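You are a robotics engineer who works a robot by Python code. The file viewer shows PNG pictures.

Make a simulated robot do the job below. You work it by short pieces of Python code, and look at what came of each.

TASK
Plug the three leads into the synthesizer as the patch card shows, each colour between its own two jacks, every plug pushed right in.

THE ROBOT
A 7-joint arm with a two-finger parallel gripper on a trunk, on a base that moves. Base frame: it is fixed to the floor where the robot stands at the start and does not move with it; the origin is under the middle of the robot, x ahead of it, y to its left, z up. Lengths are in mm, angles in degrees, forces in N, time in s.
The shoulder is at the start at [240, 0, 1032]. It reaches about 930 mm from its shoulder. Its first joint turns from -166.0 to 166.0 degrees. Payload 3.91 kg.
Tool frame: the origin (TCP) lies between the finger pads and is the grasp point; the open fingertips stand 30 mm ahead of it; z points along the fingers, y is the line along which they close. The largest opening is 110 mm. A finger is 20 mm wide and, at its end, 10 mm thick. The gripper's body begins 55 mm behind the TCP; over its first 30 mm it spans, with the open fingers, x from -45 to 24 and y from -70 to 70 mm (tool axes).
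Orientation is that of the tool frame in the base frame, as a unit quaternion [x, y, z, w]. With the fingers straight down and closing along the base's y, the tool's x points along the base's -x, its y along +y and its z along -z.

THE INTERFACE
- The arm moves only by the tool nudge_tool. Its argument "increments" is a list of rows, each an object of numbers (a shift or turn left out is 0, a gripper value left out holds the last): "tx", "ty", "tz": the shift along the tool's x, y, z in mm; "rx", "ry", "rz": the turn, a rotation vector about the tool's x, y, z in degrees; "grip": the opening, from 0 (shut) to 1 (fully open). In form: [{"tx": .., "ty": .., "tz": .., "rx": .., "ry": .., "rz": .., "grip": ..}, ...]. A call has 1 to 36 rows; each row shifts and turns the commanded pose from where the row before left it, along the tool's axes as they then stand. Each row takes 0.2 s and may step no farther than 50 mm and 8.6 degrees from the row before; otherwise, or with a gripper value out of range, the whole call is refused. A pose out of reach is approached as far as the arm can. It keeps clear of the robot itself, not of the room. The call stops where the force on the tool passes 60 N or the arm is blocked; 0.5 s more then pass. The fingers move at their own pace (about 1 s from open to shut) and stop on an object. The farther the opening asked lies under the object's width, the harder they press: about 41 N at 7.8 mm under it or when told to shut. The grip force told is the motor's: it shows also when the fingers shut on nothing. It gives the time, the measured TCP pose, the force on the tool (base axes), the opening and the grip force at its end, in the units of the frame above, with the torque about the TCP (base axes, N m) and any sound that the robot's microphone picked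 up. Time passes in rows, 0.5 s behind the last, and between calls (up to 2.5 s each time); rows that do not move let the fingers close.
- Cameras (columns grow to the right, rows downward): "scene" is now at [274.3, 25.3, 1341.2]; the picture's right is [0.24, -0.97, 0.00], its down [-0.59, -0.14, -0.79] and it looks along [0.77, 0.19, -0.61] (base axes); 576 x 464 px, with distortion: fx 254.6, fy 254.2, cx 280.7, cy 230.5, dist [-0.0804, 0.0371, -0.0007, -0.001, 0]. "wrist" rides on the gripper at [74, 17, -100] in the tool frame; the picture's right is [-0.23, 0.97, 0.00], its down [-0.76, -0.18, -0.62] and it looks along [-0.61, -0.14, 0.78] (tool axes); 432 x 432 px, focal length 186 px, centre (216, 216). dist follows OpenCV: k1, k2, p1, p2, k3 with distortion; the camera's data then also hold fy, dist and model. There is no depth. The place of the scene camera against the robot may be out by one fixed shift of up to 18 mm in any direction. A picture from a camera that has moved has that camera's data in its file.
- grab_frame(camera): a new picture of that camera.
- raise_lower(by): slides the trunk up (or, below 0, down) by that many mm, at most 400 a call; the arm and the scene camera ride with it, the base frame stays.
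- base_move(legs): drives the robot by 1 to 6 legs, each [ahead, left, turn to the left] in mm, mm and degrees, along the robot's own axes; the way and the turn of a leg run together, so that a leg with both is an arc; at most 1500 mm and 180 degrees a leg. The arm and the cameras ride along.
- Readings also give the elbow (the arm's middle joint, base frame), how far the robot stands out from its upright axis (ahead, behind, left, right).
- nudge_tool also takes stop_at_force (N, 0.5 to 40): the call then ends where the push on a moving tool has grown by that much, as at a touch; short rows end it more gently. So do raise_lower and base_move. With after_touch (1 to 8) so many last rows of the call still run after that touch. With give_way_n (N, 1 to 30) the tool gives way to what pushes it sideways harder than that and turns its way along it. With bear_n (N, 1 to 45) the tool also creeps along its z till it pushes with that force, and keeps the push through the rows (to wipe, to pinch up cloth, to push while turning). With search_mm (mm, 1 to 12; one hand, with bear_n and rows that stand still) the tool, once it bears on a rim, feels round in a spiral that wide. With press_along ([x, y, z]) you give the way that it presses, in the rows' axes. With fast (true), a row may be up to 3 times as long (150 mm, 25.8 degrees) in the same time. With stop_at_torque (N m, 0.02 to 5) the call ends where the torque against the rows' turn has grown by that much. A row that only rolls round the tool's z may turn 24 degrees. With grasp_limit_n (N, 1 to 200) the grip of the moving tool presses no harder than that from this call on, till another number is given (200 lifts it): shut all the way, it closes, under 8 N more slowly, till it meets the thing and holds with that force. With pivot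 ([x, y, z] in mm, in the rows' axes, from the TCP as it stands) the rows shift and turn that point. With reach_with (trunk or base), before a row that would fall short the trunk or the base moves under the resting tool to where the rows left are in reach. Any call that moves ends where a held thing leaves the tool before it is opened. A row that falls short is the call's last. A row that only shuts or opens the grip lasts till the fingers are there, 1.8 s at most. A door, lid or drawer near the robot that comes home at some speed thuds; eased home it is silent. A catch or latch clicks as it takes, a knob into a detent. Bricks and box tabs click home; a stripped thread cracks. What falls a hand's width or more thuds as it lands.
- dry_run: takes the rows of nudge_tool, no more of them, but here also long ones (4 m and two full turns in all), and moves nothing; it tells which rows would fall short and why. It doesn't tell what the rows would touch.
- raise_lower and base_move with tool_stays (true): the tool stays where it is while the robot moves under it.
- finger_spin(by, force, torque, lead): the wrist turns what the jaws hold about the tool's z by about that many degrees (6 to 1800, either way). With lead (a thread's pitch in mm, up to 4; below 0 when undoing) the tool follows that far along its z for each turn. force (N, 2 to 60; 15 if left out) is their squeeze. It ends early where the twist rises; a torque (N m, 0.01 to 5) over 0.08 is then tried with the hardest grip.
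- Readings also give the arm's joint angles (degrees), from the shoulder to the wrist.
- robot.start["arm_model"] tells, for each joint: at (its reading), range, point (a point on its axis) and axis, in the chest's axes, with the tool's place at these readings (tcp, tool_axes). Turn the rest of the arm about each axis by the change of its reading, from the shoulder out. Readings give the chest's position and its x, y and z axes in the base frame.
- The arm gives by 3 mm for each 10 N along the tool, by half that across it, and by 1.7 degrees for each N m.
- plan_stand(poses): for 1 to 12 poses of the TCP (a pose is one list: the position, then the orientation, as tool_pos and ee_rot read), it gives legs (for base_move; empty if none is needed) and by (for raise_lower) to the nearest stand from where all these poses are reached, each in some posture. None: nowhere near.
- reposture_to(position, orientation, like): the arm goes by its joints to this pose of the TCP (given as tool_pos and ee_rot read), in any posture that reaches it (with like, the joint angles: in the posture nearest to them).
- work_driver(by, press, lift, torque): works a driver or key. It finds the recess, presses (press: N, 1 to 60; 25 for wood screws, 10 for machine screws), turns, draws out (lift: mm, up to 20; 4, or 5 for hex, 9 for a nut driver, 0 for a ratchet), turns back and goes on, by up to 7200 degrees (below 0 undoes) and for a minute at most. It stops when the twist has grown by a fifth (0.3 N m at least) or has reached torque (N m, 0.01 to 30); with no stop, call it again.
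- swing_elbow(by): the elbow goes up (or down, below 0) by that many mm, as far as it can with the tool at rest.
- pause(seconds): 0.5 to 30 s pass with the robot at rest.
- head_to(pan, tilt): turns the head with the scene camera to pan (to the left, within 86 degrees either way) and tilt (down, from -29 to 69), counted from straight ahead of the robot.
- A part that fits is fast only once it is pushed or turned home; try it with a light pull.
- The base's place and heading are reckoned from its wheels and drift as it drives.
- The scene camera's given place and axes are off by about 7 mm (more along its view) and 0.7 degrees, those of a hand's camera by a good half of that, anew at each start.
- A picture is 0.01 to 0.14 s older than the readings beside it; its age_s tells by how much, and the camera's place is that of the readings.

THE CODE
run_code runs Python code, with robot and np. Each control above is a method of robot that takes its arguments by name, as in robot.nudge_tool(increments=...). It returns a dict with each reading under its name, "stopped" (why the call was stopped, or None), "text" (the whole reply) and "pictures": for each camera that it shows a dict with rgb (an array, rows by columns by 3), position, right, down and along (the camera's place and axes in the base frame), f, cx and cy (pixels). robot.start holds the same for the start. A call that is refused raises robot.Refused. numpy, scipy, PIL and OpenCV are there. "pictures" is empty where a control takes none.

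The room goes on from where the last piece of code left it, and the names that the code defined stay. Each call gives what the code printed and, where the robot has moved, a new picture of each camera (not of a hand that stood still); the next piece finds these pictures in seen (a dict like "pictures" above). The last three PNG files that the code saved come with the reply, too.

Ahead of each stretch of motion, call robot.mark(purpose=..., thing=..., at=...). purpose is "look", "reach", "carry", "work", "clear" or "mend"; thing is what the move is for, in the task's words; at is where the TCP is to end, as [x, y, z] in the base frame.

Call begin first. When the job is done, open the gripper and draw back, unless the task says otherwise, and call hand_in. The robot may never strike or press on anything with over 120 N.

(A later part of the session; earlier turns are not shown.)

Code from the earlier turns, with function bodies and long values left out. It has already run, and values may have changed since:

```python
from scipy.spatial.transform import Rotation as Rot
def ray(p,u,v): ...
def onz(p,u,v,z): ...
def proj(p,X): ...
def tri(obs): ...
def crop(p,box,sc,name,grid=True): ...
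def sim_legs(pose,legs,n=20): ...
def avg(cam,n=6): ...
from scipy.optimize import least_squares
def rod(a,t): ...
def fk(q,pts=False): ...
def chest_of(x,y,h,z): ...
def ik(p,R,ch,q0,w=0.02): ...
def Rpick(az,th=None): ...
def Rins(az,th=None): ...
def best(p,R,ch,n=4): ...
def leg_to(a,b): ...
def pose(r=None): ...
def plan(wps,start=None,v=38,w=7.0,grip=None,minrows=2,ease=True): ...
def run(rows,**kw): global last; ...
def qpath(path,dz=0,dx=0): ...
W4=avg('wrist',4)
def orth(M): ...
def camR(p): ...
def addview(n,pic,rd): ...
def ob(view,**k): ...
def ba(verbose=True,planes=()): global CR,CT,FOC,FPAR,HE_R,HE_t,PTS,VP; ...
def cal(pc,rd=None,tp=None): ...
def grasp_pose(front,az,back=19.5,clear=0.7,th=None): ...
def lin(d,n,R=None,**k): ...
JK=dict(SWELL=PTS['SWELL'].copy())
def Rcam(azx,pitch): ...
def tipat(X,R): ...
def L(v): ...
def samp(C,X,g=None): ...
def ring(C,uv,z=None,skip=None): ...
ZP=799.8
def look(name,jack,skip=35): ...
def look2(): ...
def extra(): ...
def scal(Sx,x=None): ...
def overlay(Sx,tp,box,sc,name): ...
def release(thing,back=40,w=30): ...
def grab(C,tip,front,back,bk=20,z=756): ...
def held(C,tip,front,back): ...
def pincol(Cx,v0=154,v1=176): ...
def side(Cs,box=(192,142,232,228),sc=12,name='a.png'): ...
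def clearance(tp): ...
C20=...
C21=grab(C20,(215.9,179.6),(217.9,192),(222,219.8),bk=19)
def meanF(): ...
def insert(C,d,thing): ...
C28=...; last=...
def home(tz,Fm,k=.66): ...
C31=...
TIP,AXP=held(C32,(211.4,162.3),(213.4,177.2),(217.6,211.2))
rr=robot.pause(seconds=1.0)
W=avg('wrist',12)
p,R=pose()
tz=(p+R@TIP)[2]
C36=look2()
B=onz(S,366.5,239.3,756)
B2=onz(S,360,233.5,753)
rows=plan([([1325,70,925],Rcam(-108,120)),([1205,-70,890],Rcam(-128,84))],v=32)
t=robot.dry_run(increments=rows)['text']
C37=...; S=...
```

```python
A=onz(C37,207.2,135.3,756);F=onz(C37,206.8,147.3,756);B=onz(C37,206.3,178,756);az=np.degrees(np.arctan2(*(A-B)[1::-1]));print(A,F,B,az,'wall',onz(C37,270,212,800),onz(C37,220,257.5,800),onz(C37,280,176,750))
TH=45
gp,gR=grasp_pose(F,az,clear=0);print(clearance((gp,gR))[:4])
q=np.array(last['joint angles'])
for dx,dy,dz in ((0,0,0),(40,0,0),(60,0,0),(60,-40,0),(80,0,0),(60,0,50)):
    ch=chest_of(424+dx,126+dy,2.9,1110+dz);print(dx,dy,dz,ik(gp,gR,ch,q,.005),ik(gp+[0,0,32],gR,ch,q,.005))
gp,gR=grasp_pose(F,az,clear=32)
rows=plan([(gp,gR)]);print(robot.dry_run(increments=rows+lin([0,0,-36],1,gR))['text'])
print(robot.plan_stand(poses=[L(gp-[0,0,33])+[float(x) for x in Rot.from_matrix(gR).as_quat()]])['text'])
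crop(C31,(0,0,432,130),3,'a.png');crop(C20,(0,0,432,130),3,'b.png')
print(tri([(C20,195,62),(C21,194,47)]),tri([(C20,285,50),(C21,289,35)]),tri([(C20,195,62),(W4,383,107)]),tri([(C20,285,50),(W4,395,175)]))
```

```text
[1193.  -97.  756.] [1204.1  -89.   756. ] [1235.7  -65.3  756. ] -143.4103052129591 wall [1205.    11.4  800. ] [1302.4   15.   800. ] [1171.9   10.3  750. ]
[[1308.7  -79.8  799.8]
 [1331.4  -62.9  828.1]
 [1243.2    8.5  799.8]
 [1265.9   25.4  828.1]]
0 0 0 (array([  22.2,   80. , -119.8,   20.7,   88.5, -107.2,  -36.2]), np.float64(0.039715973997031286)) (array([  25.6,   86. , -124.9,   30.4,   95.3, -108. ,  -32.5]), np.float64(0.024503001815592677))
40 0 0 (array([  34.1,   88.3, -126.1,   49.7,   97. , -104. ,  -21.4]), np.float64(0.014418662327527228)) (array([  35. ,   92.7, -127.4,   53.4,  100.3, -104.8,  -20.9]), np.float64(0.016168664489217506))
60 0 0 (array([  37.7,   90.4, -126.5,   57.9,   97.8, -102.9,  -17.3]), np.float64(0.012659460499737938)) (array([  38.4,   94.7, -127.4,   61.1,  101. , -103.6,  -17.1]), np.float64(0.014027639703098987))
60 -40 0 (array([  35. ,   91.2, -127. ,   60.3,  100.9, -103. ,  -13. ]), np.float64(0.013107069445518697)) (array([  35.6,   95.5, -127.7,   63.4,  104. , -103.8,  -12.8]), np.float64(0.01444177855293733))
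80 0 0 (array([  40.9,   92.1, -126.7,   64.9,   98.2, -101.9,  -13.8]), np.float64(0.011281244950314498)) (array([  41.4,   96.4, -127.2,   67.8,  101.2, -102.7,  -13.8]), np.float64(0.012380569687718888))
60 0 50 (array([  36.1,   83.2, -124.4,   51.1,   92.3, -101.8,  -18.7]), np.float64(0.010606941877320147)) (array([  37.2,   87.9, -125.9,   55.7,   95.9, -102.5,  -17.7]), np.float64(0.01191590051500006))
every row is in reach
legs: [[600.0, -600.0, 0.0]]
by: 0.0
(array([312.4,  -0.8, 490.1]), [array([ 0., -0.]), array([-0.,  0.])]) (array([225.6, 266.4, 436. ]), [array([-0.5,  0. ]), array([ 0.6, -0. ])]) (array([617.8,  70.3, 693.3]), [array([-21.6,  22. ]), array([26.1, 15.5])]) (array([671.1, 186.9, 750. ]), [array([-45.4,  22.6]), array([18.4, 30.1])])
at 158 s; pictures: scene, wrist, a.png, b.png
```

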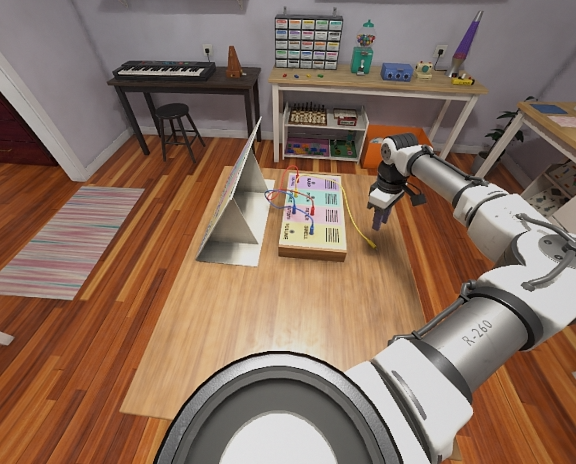

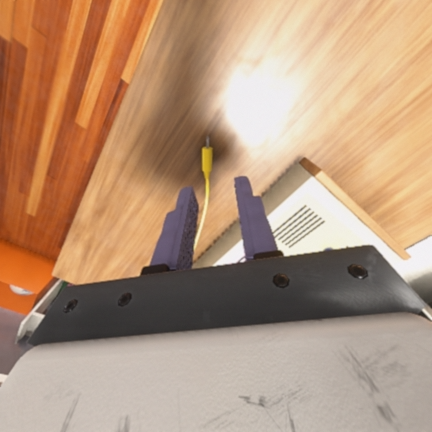

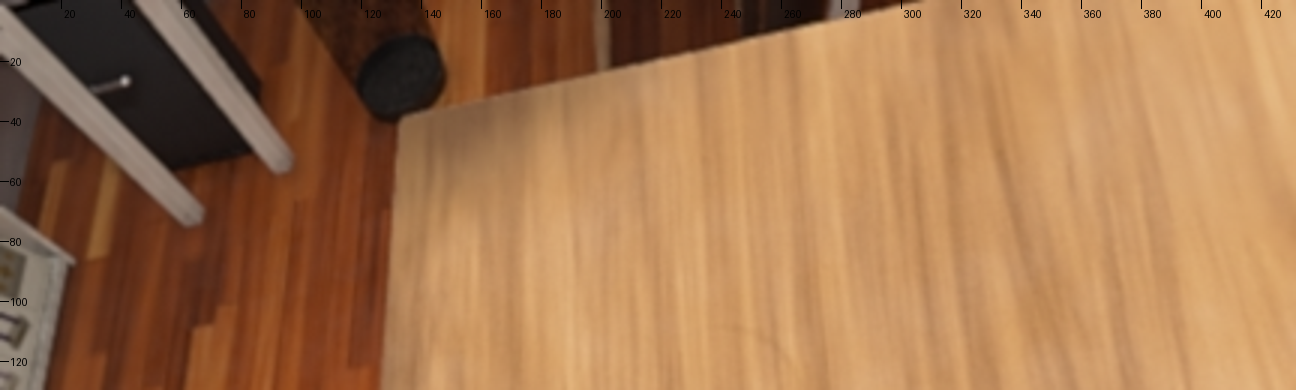

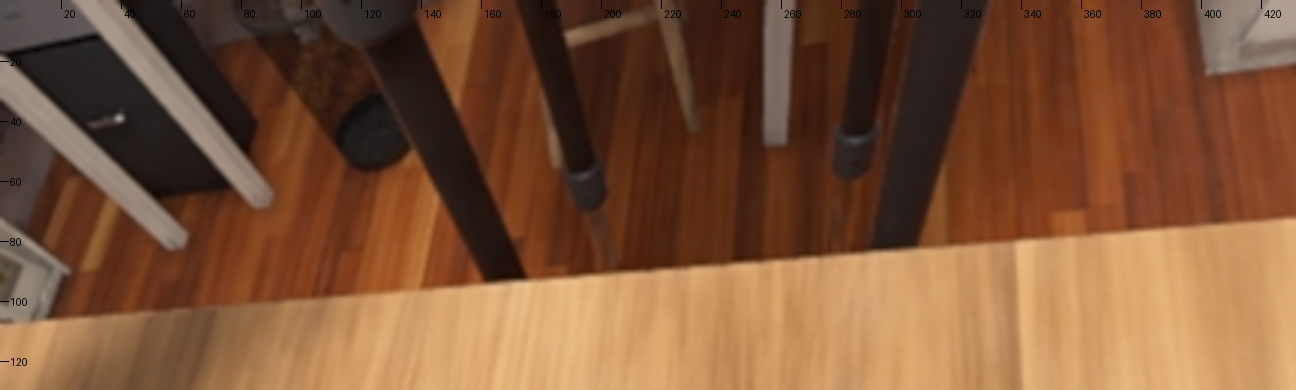

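```python
TH=47
gp,gR=grasp_pose(F,az,clear=32)
robot.mark(purpose="reach",thing="the yellow lead's second plug",at=L(gp-[0,0,31.5]))
last=robot.base_move(legs=[[25,0,0]]);print(last['robot x, y, heading'],last['stopped'],last['tool_pos'])
rows=plan([(gp,gR)]);t=robot.dry_run(increments=rows+lin([0,0,-36],1,gR))['text'];print(t)
if t.startswith('every row'):
    run(rows)
    C38=cal(avg('wrist',4),last);crop(C38,(160,140,280,270),8,'a.png')
```

```text
[446.0, 124.0, 3.1] None [1227.6, -68.3, 887.5]
every row is in reach
pos [1232.   -69.8  811.3] z [-0.548, -0.409, -0.73] F [0.0, -0.6, 0.2] T [-0.03, 0.0, 0.03] grip 30.6 0.0 q [36.0, 87.0, -114.5, 48.1, 87.8, -109.7, -23.6] stopped None
at 161 s; pictures: scene, wrist, a.png
```

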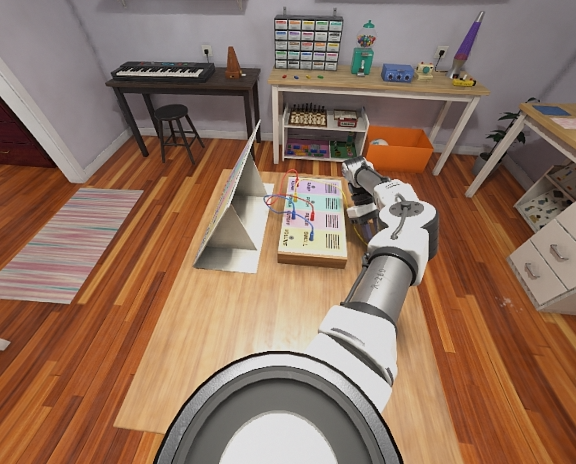

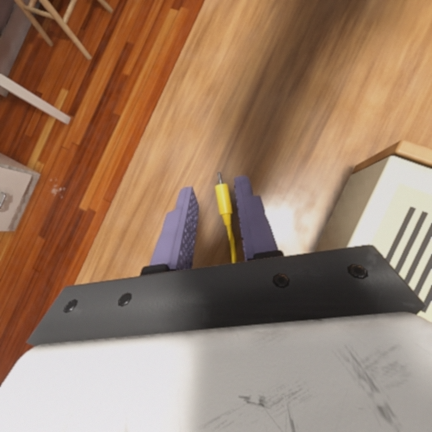

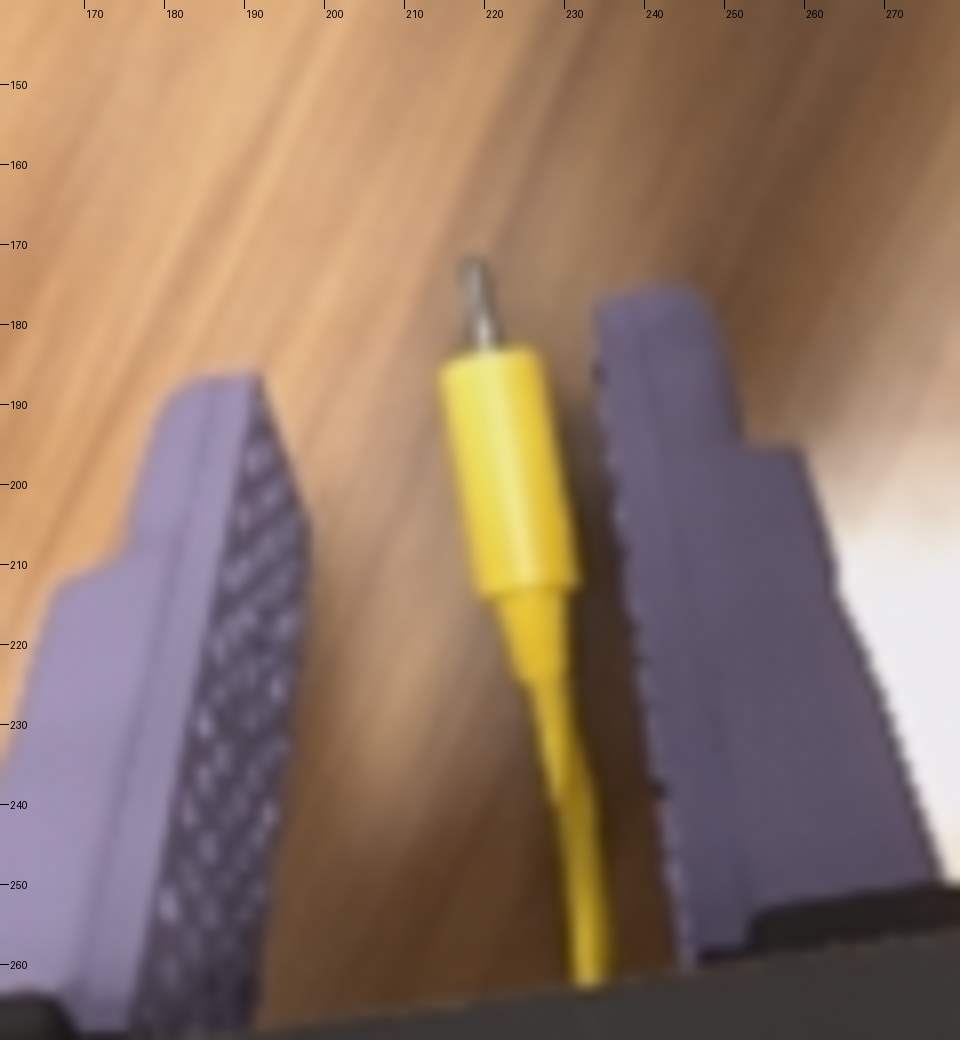

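```python
C39=grab(C38,(218.2,171.2),(220.7,184.6),(225.6,213.5),bk=20);print(C39['tp'][0])
```

```text
[array([1193. ,  -96.6,  756. ]), array([1203.7,  -88.3,  756. ]), array([1226.4,  -71.3,  756. ])] -142.87908064053644 13.473979588599684 28.370620065141622
pos [1231.5  -69.3  779.3] z [-0.548, -0.405, -0.732] F [-0.5, 0.4, -0.2] T [-0.01, -0.03, -0.02] grip 10.6 41.4 q [34.4, 84.4, -116.5, 45.1, 87.9, -106.9, -23.9] stopped None
[1231.1  -69.   778.9]
at 164 s; pictures: scene, wrist, a.png
```

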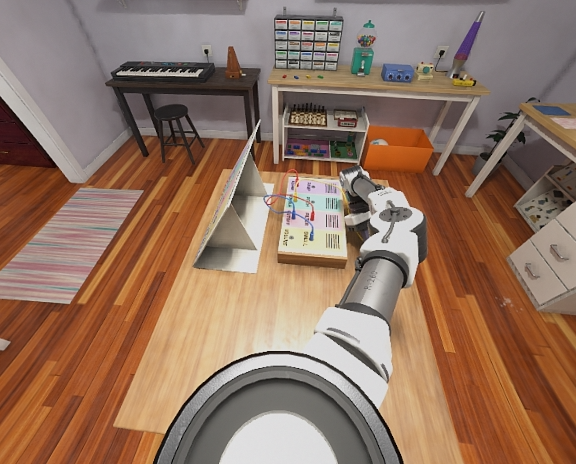

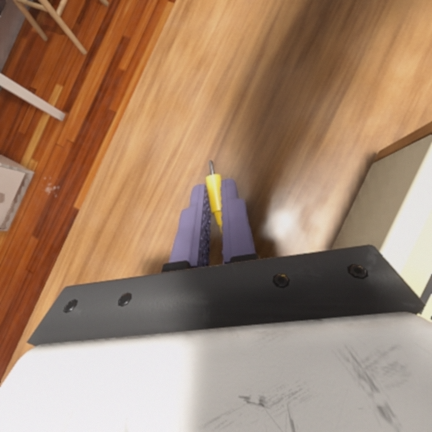

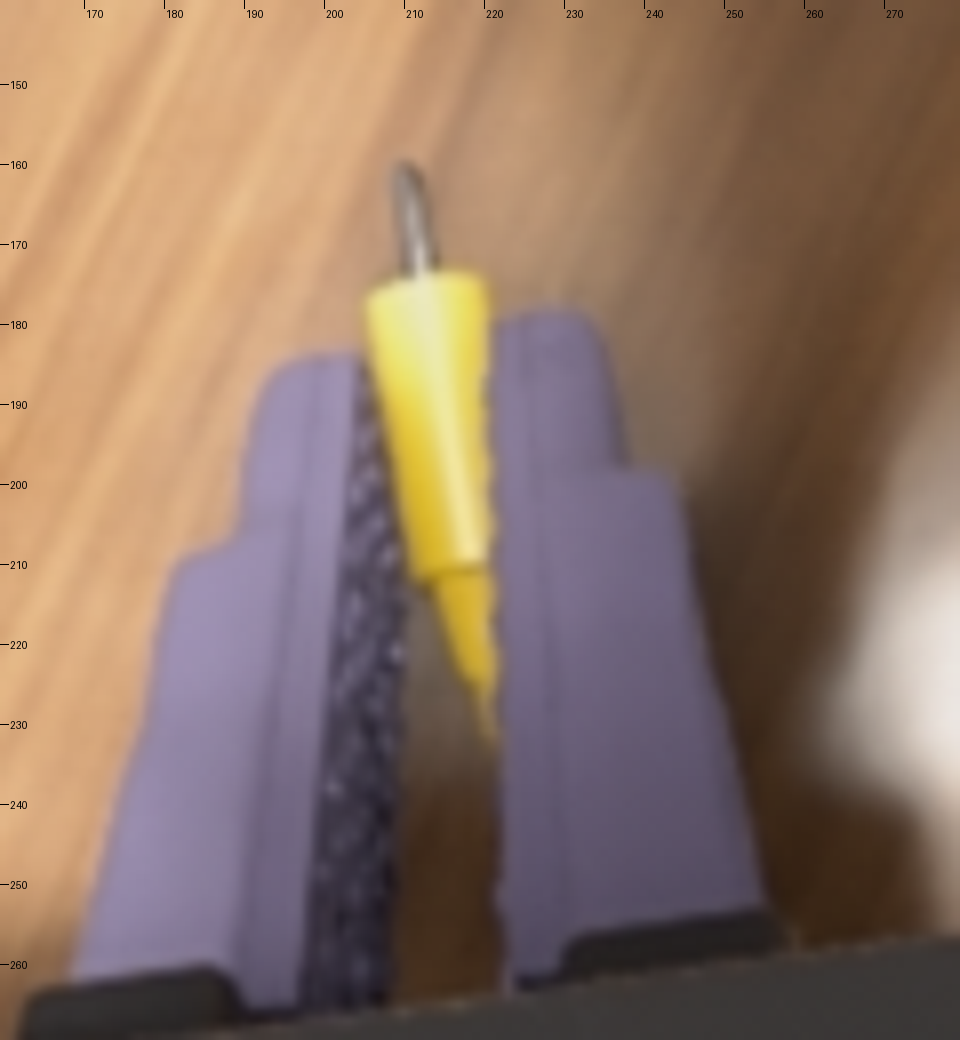

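```python
TIP,AXP=held(C39,(209.9,159.3),(212.6,175),(217.8,211))
Rg=Rins(72);J=JK['PITCH']
wps=[tipat([1203,-96,800],Rcam(-141,58)),tipat([1262,-40,843],Rcam(-126,100)),tipat([1338,60,845],Rcam(-112,128)),tipat(J+[-2,-8,30],Rcam(-108,136)),tipat(J+[0,0,10],Rg)]
rows=plan(wps,v=25);print(len(rows));qpath(plan.path);print([np.round(p+R@TIP).tolist() for p,R in plan.path]);print(clearance(tipat(J-[0,0,14],Rg)))
t=robot.dry_run(increments=rows+lin([0,0,-33],1,Rg))['text'];print(t)
if t.startswith('every row'):
    robot.mark(purpose="carry",thing="the yellow lead's second plug to the PITCH jack",at=L(tipat(J,Rg)[0]))
    run(rows)
    C,c,tip=look('C40','PITCH');side([C39,C40]);pincol(C39);pincol(C40)
    S=scal(avg('scene',4));crop(S,(250,140,430,310),6,'b.png')
```

```text
held 756.3 [array([19.2,  0.1, 48.8]), array([ 9.7,  0.2, 40. ]), array([-11.5,  -0.4,  20.2])] [0.731, 0.012, 0.682]
18
0 [  36.2   87.7 -118.3   49.3   91.7 -104.8  -23. ] 0.0 [1003.3  -32.5 1077.6]
3 [  47.4   96.9 -113.1   66.7   97.5  -94.4  -22.7] 0.0 [ 965.1  -89.8 1138.6]
6 [  57.1   97.4 -102.9   76.3   99.   -84.7  -28.1] 0.0 [ 923.8 -131.4 1147.5]
9 [ 62.7  91.7 -94.3  79.8 100.6 -75.7 -36.9] 0.0 [ 897.8 -154.7 1117.2]
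12 [ 58.6  83.2 -86.5  71.7 106.8 -71.7 -52.3] 0.0 [ 917.1 -136.9 1068.3]
15 [ 50.9  76.1 -80.1  62.8 111.9 -69.9 -64.1] 0.0 [ 946.8  -98.9 1028.2]
17 [ 48.9  72.4 -79.   60.1 112.  -68.6 -67.9] 0.0 [ 951.   -85.7 1006.7]
[[1195.0, -97.0, 768.0], [1199.0, -97.0, 789.0], [1205.0, -96.0, 803.0], [1211.0, -92.0, 813.0], [1219.0, -86.0, 822.0], [1227.0, -78.0, 830.0], [1236.0, -69.0, 836.0], [1246.0, -58.0, 841.0], [1257.0, -46.0, 843.0], [1268.0, -32.0, 843.0], [1284.0, -14.0, 842.0], [1302.0, 8.0, 843.0], [1320.0, 31.0, 843.0], [1335.0, 55.0, 845.0], [1347.0, 80.0, 843.0], [1358.0, 105.0, 836.0], [1362.0, 120.0, 822.0], [1363.0, 123.0, 810.0]]
[[1401.    62.   888.2]
 [1392.    34.1  915.5]
 [1296.4   95.9  888.2]
 [1287.4   68.1  915.5]
 [1390.9   30.8  853.1]
 [1381.9    3.   880.4]
 [1286.3   64.8  853.1]
 [1277.3   37.   880.4]
 [1301.1  -42.5  825.4]
 [1315.2  -13.9  822.7]
 [1307.6  -42.4  860.8]
 [1321.7  -13.8  858.1]
 [1269.4  -26.4  831.2]
 [1283.5    2.2  828.5]
 [1276.   -26.2  866.6]
 [1290.1    2.4  863.8]]
every row is in reach
pos [1354.4  103.4  856.2] z [0.223, 0.696, -0.682] F [-0.8, -0.2, -0.5] T [-0.02, -0.01, 0.03] grip 10.6 41.3 q [49.2, 71.4, -77.9, 61.2, 110.3, -69.0, -67.2] stopped None
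jack [1364.4  126.3  799.8] [204.6 150. ] 7.37 known [1363.   123.2  799.8] tip [1360.6  125.4  809.2] d [ 3.8  0.9 -9.4] d(known) [ 2.4 -2.2 -9.4] axis [-0.01, 0.004, -1.0] tip px [[209.9 159.3]]
154:209.46/25 155:208.94/39 156:208.57/58 157:208.48/66 158:207.83/42 159:208.02/31 160:209.64/75 161:210.46/103 162:211.12/103 163:211.24/87 164:211.37/55 165:211.35/39 166:211.37/32 167:211.46/31 168:211.63/69 169:211.71/59 170:211.62/57 171:211.52/60 172:211.63/64 173:210.73/79 174:210.21/14 175:208.0/0
154:210.04/93 155:209.21/210 156:208.17/324 157:209.27/256 158:210.61/222 159:211.26/101 160:210.54/86 161:210.29/159 162:210.44/311 163:210.41/382 164:210.48/376 165:210.64/359 166:210.84/338 167:211.08/324 168:211.31/358 169:211.36/354 170:211.42/348 171:211.53/346 172:211.75/327 173:212.0/287 174:212.23/236 175:211.99/81
at 168 s; pictures: scene, wrist, a.png, b.png
```

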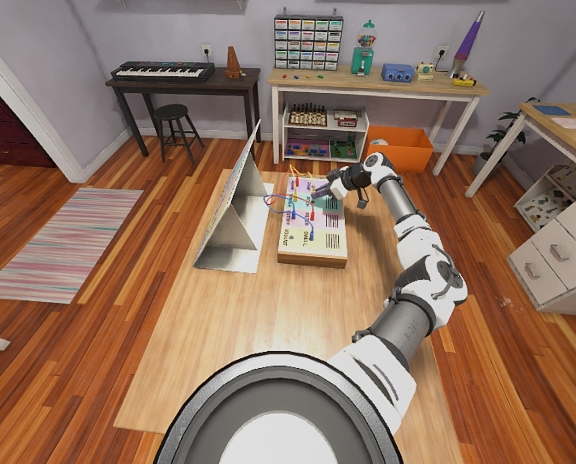

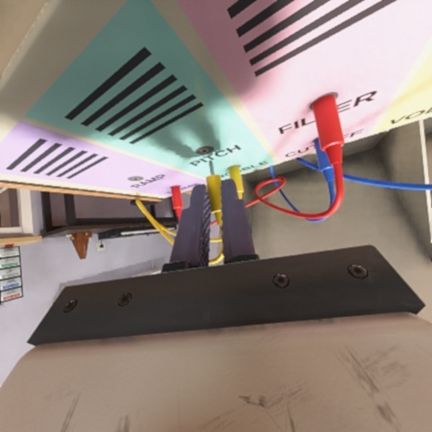

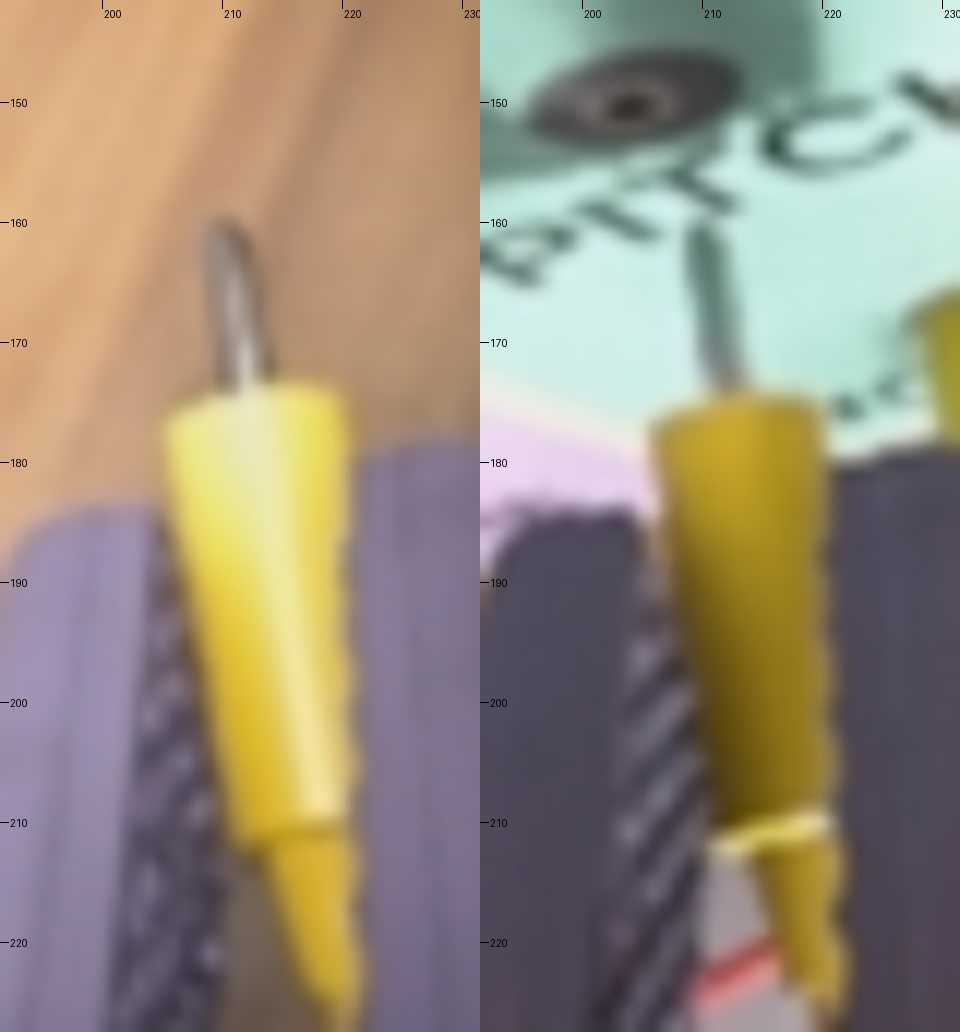

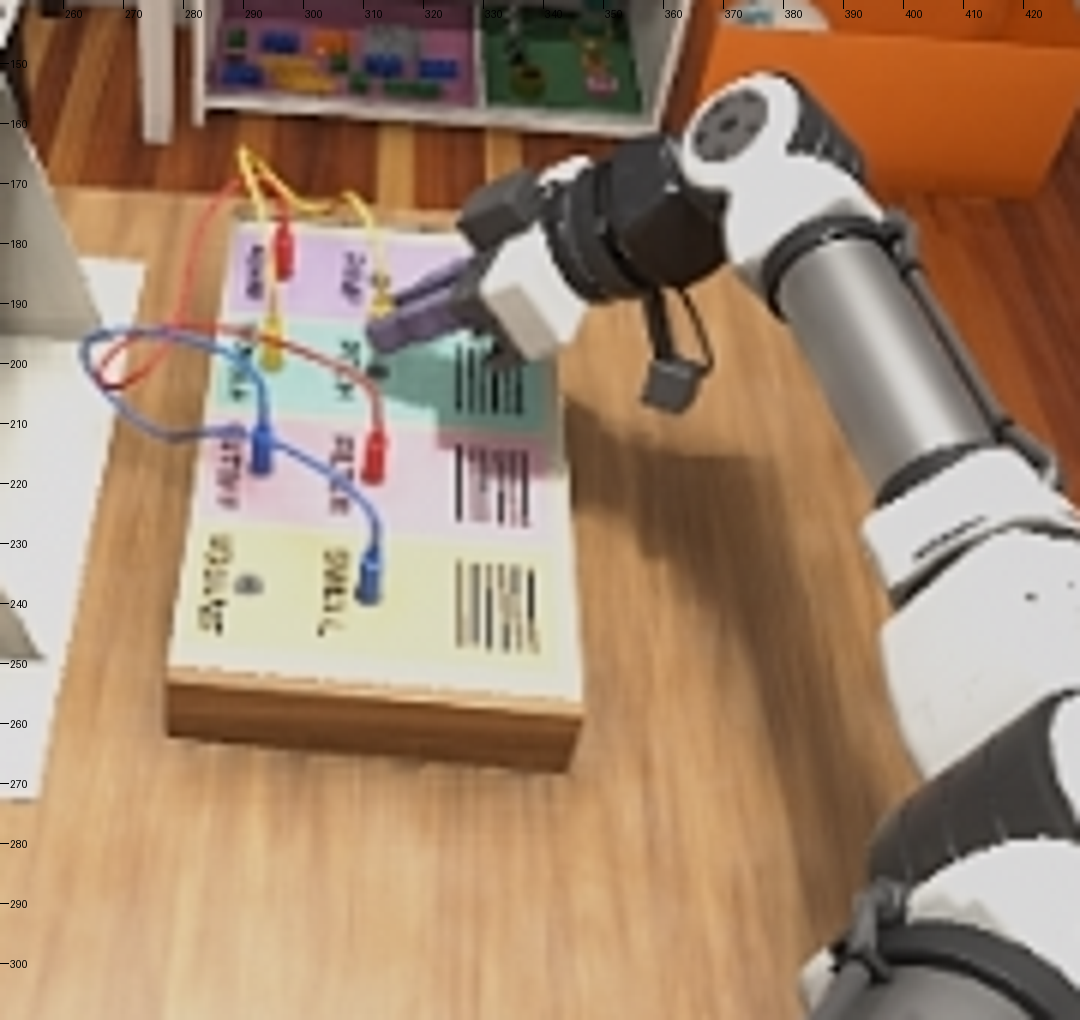

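```python
from scipy.ndimage import gaussian_filter
def rect(C,z=ZP,x0=1240,x1=1490,y0=25,y1=160,st=.25):
    X,Y=np.meshgrid(np.arange(x0,x1,st),np.arange(y0,y1,st));P=np.stack([X.ravel(),Y.ravel(),np.full(X.size,z)],1)
    return samp(C,P).reshape(X.shape),X,Y
def vent(C,cx,cy):
    g,X,Y=rect(C,x0=cx-34,x1=cx+34,y0=cy-24,y1=cy+26,st=.25)
    from scipy.ndimage import grey_closing
    bg=gaussian_filter(grey_closing(g,size=(24,24)),6);w=np.clip(1-g/bg,0,1);w/=np.percentile(w,92)
    def f(x):
        c,s_=np.cos(np.radians(x[2])),np.sin(np.radians(x[2]));u=((X-x[0])*c+(Y-x[1])*s_);v=(-(X-x[0])*s_+(Y-x[1])*c)
        sg=lambda t:1/(1+np.exp(-t/.35))
        m=sg(x[3]-abs(u))*sum(sg(x[5]-abs(v-(k-2.5)*x[4])) for k in range(6))
        return (x[6]*m-w)[::2,::2].ravel()
    o=min((least_squares(f,[cx,cy+e,2,28,7,1.2,1]) for e in(-1,1.5)),key=lambda o:o.cost);return o.x
for nm,Cx in (('C28',C28),('C22',C22),('C40',C40)):
    print(nm,Cx['position'])
    vs=[vent(Cx,1281.7+84*k,55.5+2.9*k) for k in range(3)]
    for v in vs: print('  ',np.round(v,2).tolist())
    rs=[ring(Cx,proj(Cx,JK[n]+([1,2,0] if nm=='C40' else 0))[0])[0] for n in('PITCH','RAMP')]
    print('  pitch',np.linalg.norm(vs[1][:2]-vs[0][:2]).round(2),np.linalg.norm(vs[2][:2]-vs[1][:2]).round(2),np.linalg.norm(rs[1]-rs[0]).round(2),'vent-jack',np.round(rs[0][:2]-vs[1][:2],2).tolist(),rs)
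```

```text
C28 [1162.9  149.3 1015.7]
   [1281.03, 55.99, 1.84, 27.92, 7.02, 1.43, 1.05]
   [1365.1, 58.71, 1.8, 27.8, 7.02, 1.6, 1.01]
   [1447.94, 61.41, 1.75, 27.71, 7.03, 1.72, 0.99]
  pitch 84.11 82.89 83.02 vent-jack [-2.29, 64.27] [array([1362.8,  123. ,  799.8]), array([1445.8,  125.6,  799.8])]
C22 [1186.2   18.6  890.1]
code67:12: RuntimeWarning: overflow encountered in exp
  sg=lambda t:1/(1+np.exp(-t/.35))
   [1280.43, 57.88, 1.82, 27.95, 7.02, 1.37, 1.06]
   [1364.82, 60.58, 1.88, 28.04, 7.02, 1.41, 1.05]
   [1447.85, 63.23, 1.95, 27.78, 7.02, 1.51, 1.03]
  pitch 84.43 83.08 82.91 vent-jack [-3.0, 63.86] [array([1361.8,  124.4,  799.8]), array([1444.7,  127. ,  799.8])]
C40 [1299.7   -5.6  866.7]
   [1287.42, 58.18, 2.56, 22.65, 7.24, 2.09, 0.71]
   [1366.83, 61.07, 1.84, 28.45, 7.12, 1.49, 1.04]
   [1451.23, 63.8, 1.94, 28.5, 7.12, 1.5, 1.02]
  pitch 79.47 84.44 84.21 vent-jack [-2.44, 65.25] [array([1364.4,  126.3,  799.8]), array([1448.6,  128.5,  799.8])]
at 168 s; pictures: none, as the robot has not moved
```

```python
ok=insert(C40,[2.9,-0.9,-9.0],"push the yellow plug into the PITCH jack");print(ok)
C41=look2();side([C40,C41])
```

```text
pos [1356.7  101.8  840.5] z [0.227, 0.692, -0.685] F [0.1, -2.0, 2.7] T [-0.07, -0.02, 0.0] grip 10.6 40.6 q [48.3, 70.3, -77.6, 59.1, 109.6, -68.8, -68.9] stopped None
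['mean force: [0.86, -1.92, 1.9]']
tip z 793.0531043285335
pos [1356.6  101.2  832.2] z [0.231, 0.7, -0.676] F [0.0, -2.2, 11.0] T [0.14, -0.14, 0.0] grip 10.6 41.0 q [48.0, 69.3, -77.3, 58.3, 109.5, -68.5, -70.0] stopped None
['mean force: [0.5, -2.74, 10.48]', 'heard: snap']
pos [1355.8  102.7  834.8] z [0.227, 0.688, -0.689] F [1.6, -3.2, -4.2] T [-0.17, -0.05, -0.09] grip 10.6 41.3 q [48.1, 69.7, -77.5, 58.8, 108.9, -68.8, -69.1] stopped None
['mean force: [1.69, -3.06, -3.97]']
True
tip [1362.6  123.3  786.6] axis [-0.012, -0.006, -1.0]
at 175 s; pictures: scene, wrist, a.png
```

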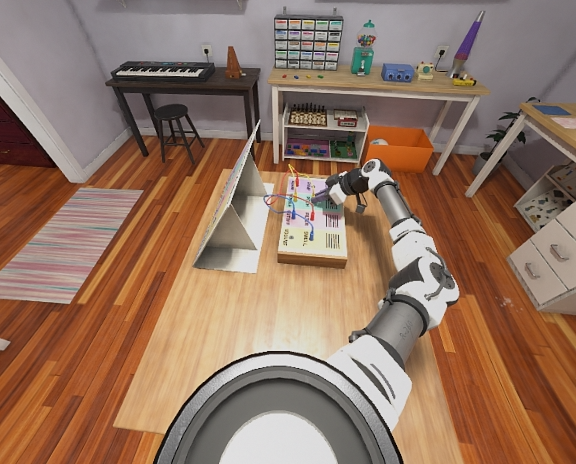

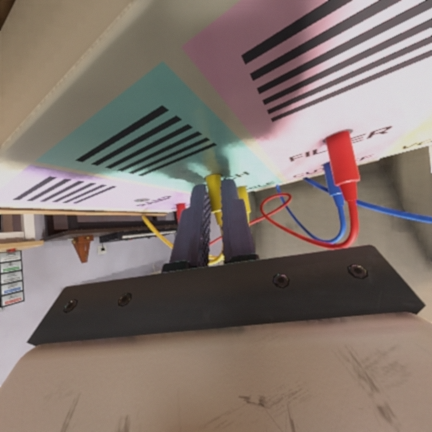

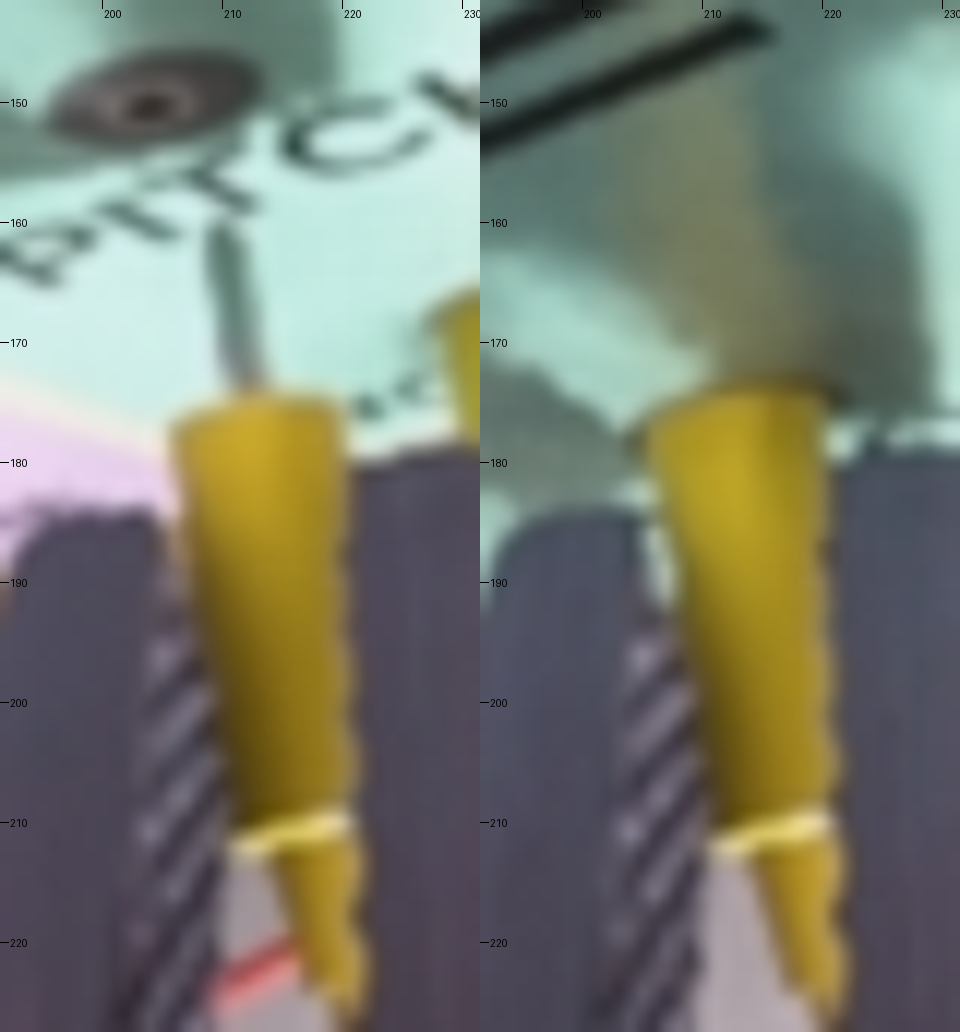

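```python
release("the yellow plug in PITCH",back=55)
C42=cal(avg('wrist',4),last);crop(C42,(110,80,432,270),4,'c.png')
robot.mark(purpose="clear",thing="the synthesizer",at=[1230,-50,940])
run(plan([([1320,20,915],Rcam(-110,133)),([1230,-50,940],Rcam(-122,122))],grip=110))
C43=cal(avg('wrist',4),last);crop(C43,(110,110,330,250),6,'a.png')
S=scal(avg('scene',4));crop(S,(240,150,360,280),8,'b.png')
print('synth corner',onz(S,346.5,258.5,801.5),PTS['st'],'card corner',onz(S,256,272.5,752))
```

```text
pos [1343.2   63.9  872.8] z [0.22, 0.696, -0.683] F [0.1, -0.7, 0.9] T [-0.01, 0.0, 0.02] grip 30.4 0.0 q [52.0, 71.8, -74.9, 60.8, 109.7, -73.9, -68.9] stopped None
pos [1230.1  -49.4  940.6] z [0.286, 0.448, -0.847] F [0.7, -0.3, -1.0] T [-0.02, 0.05, 0.0] grip 110.0 0.2 q [76.8, 81.5, -80.4, 89.6, 103.3, -76.0, -44.5] stopped None
synth corner [1136.6   12.7  801.5] [1134.6   11.4  801.6] card corner [1085.1  265.2  752. ]
at 179 s; pictures: scene, wrist, c.png, a.png, b.png
```

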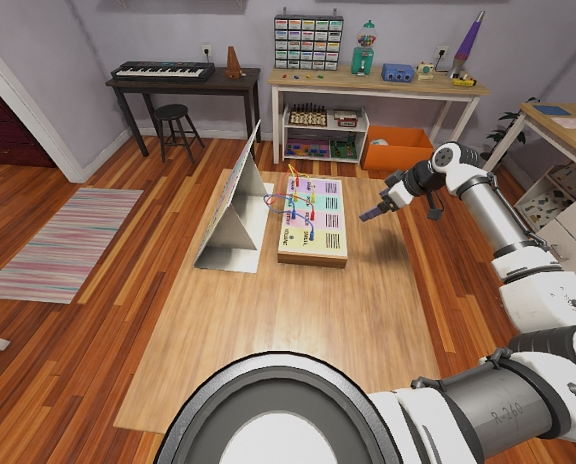

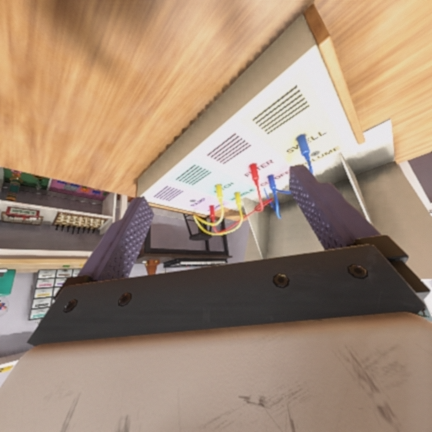

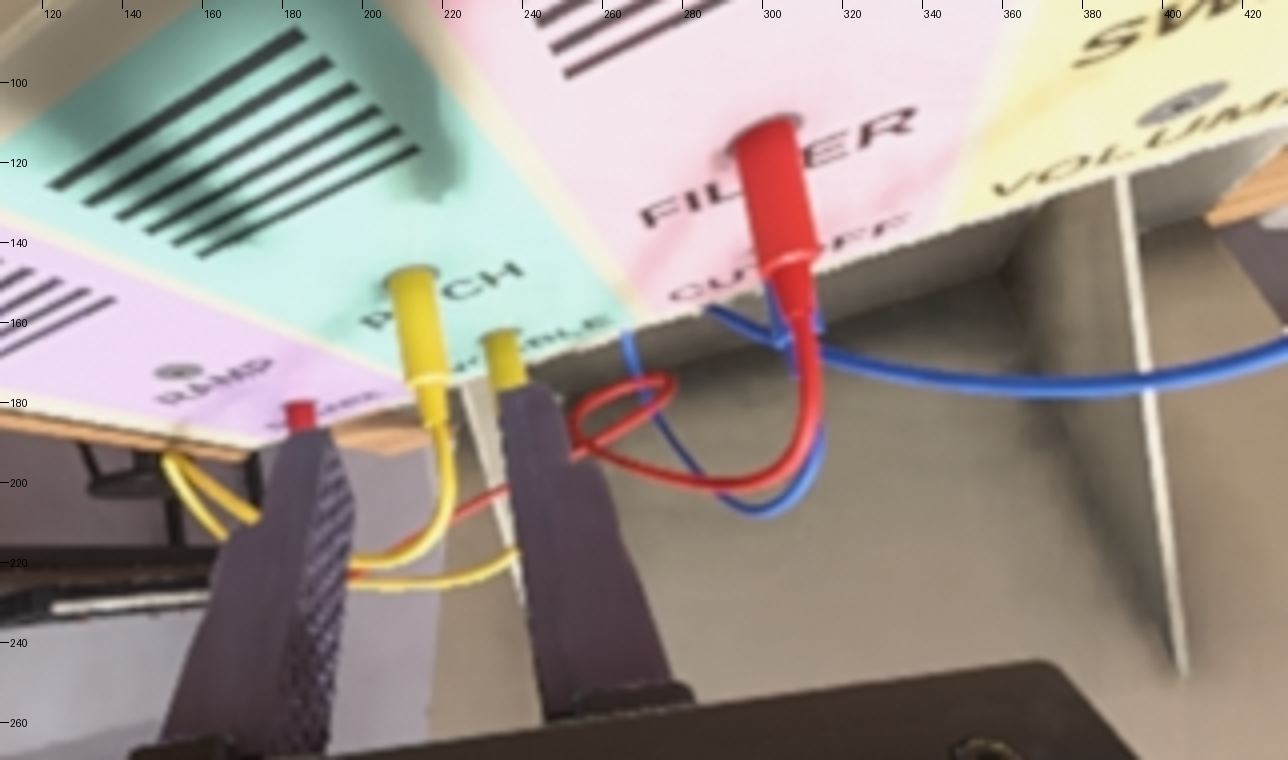

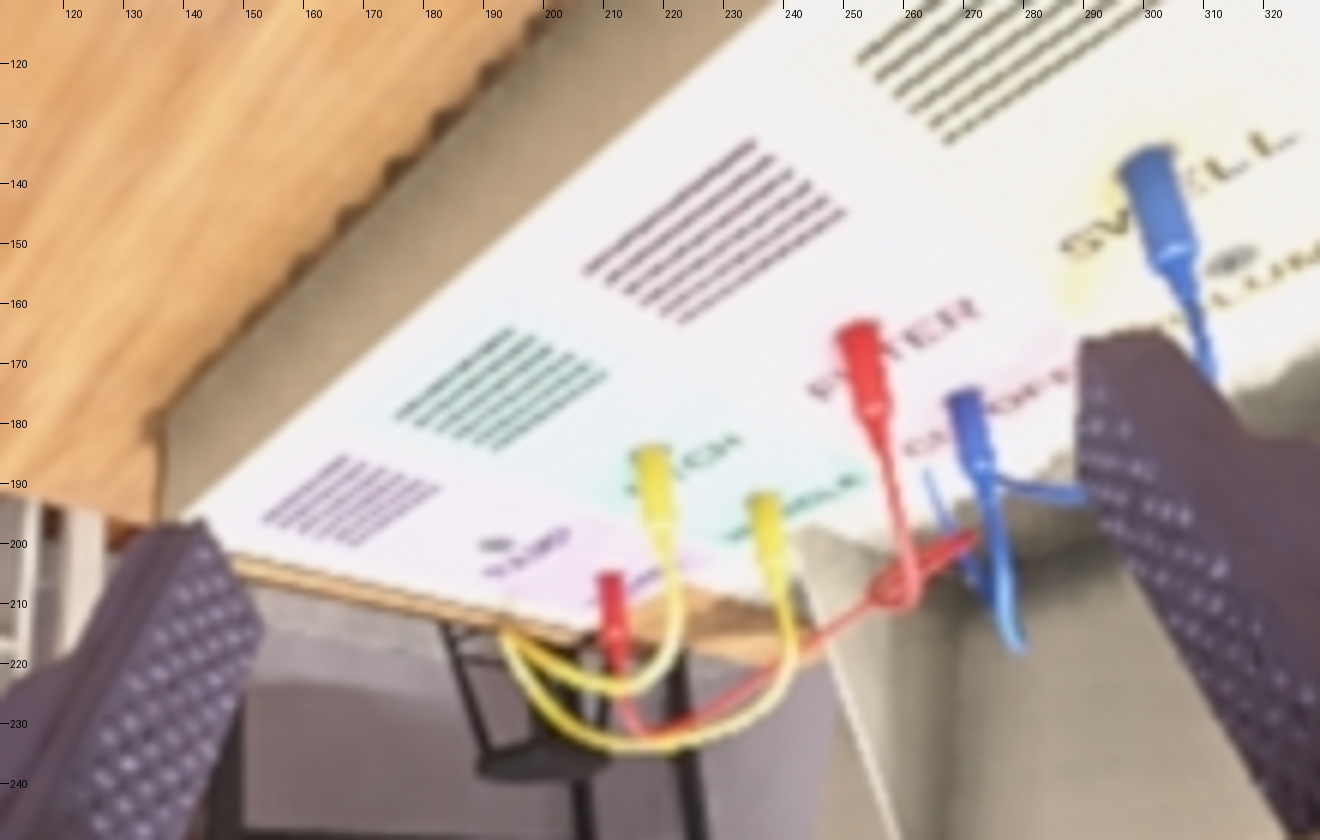

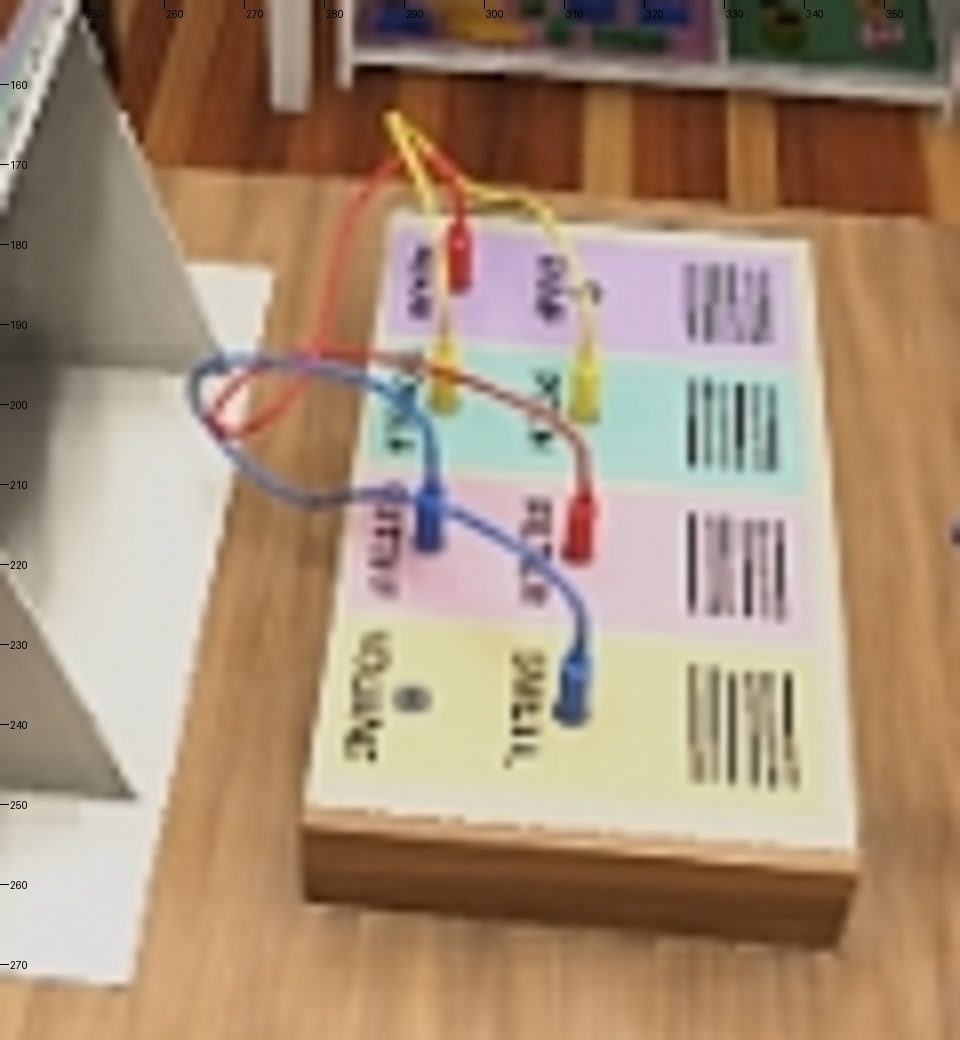

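Request:
hand_in()

```text
Handed in.
```

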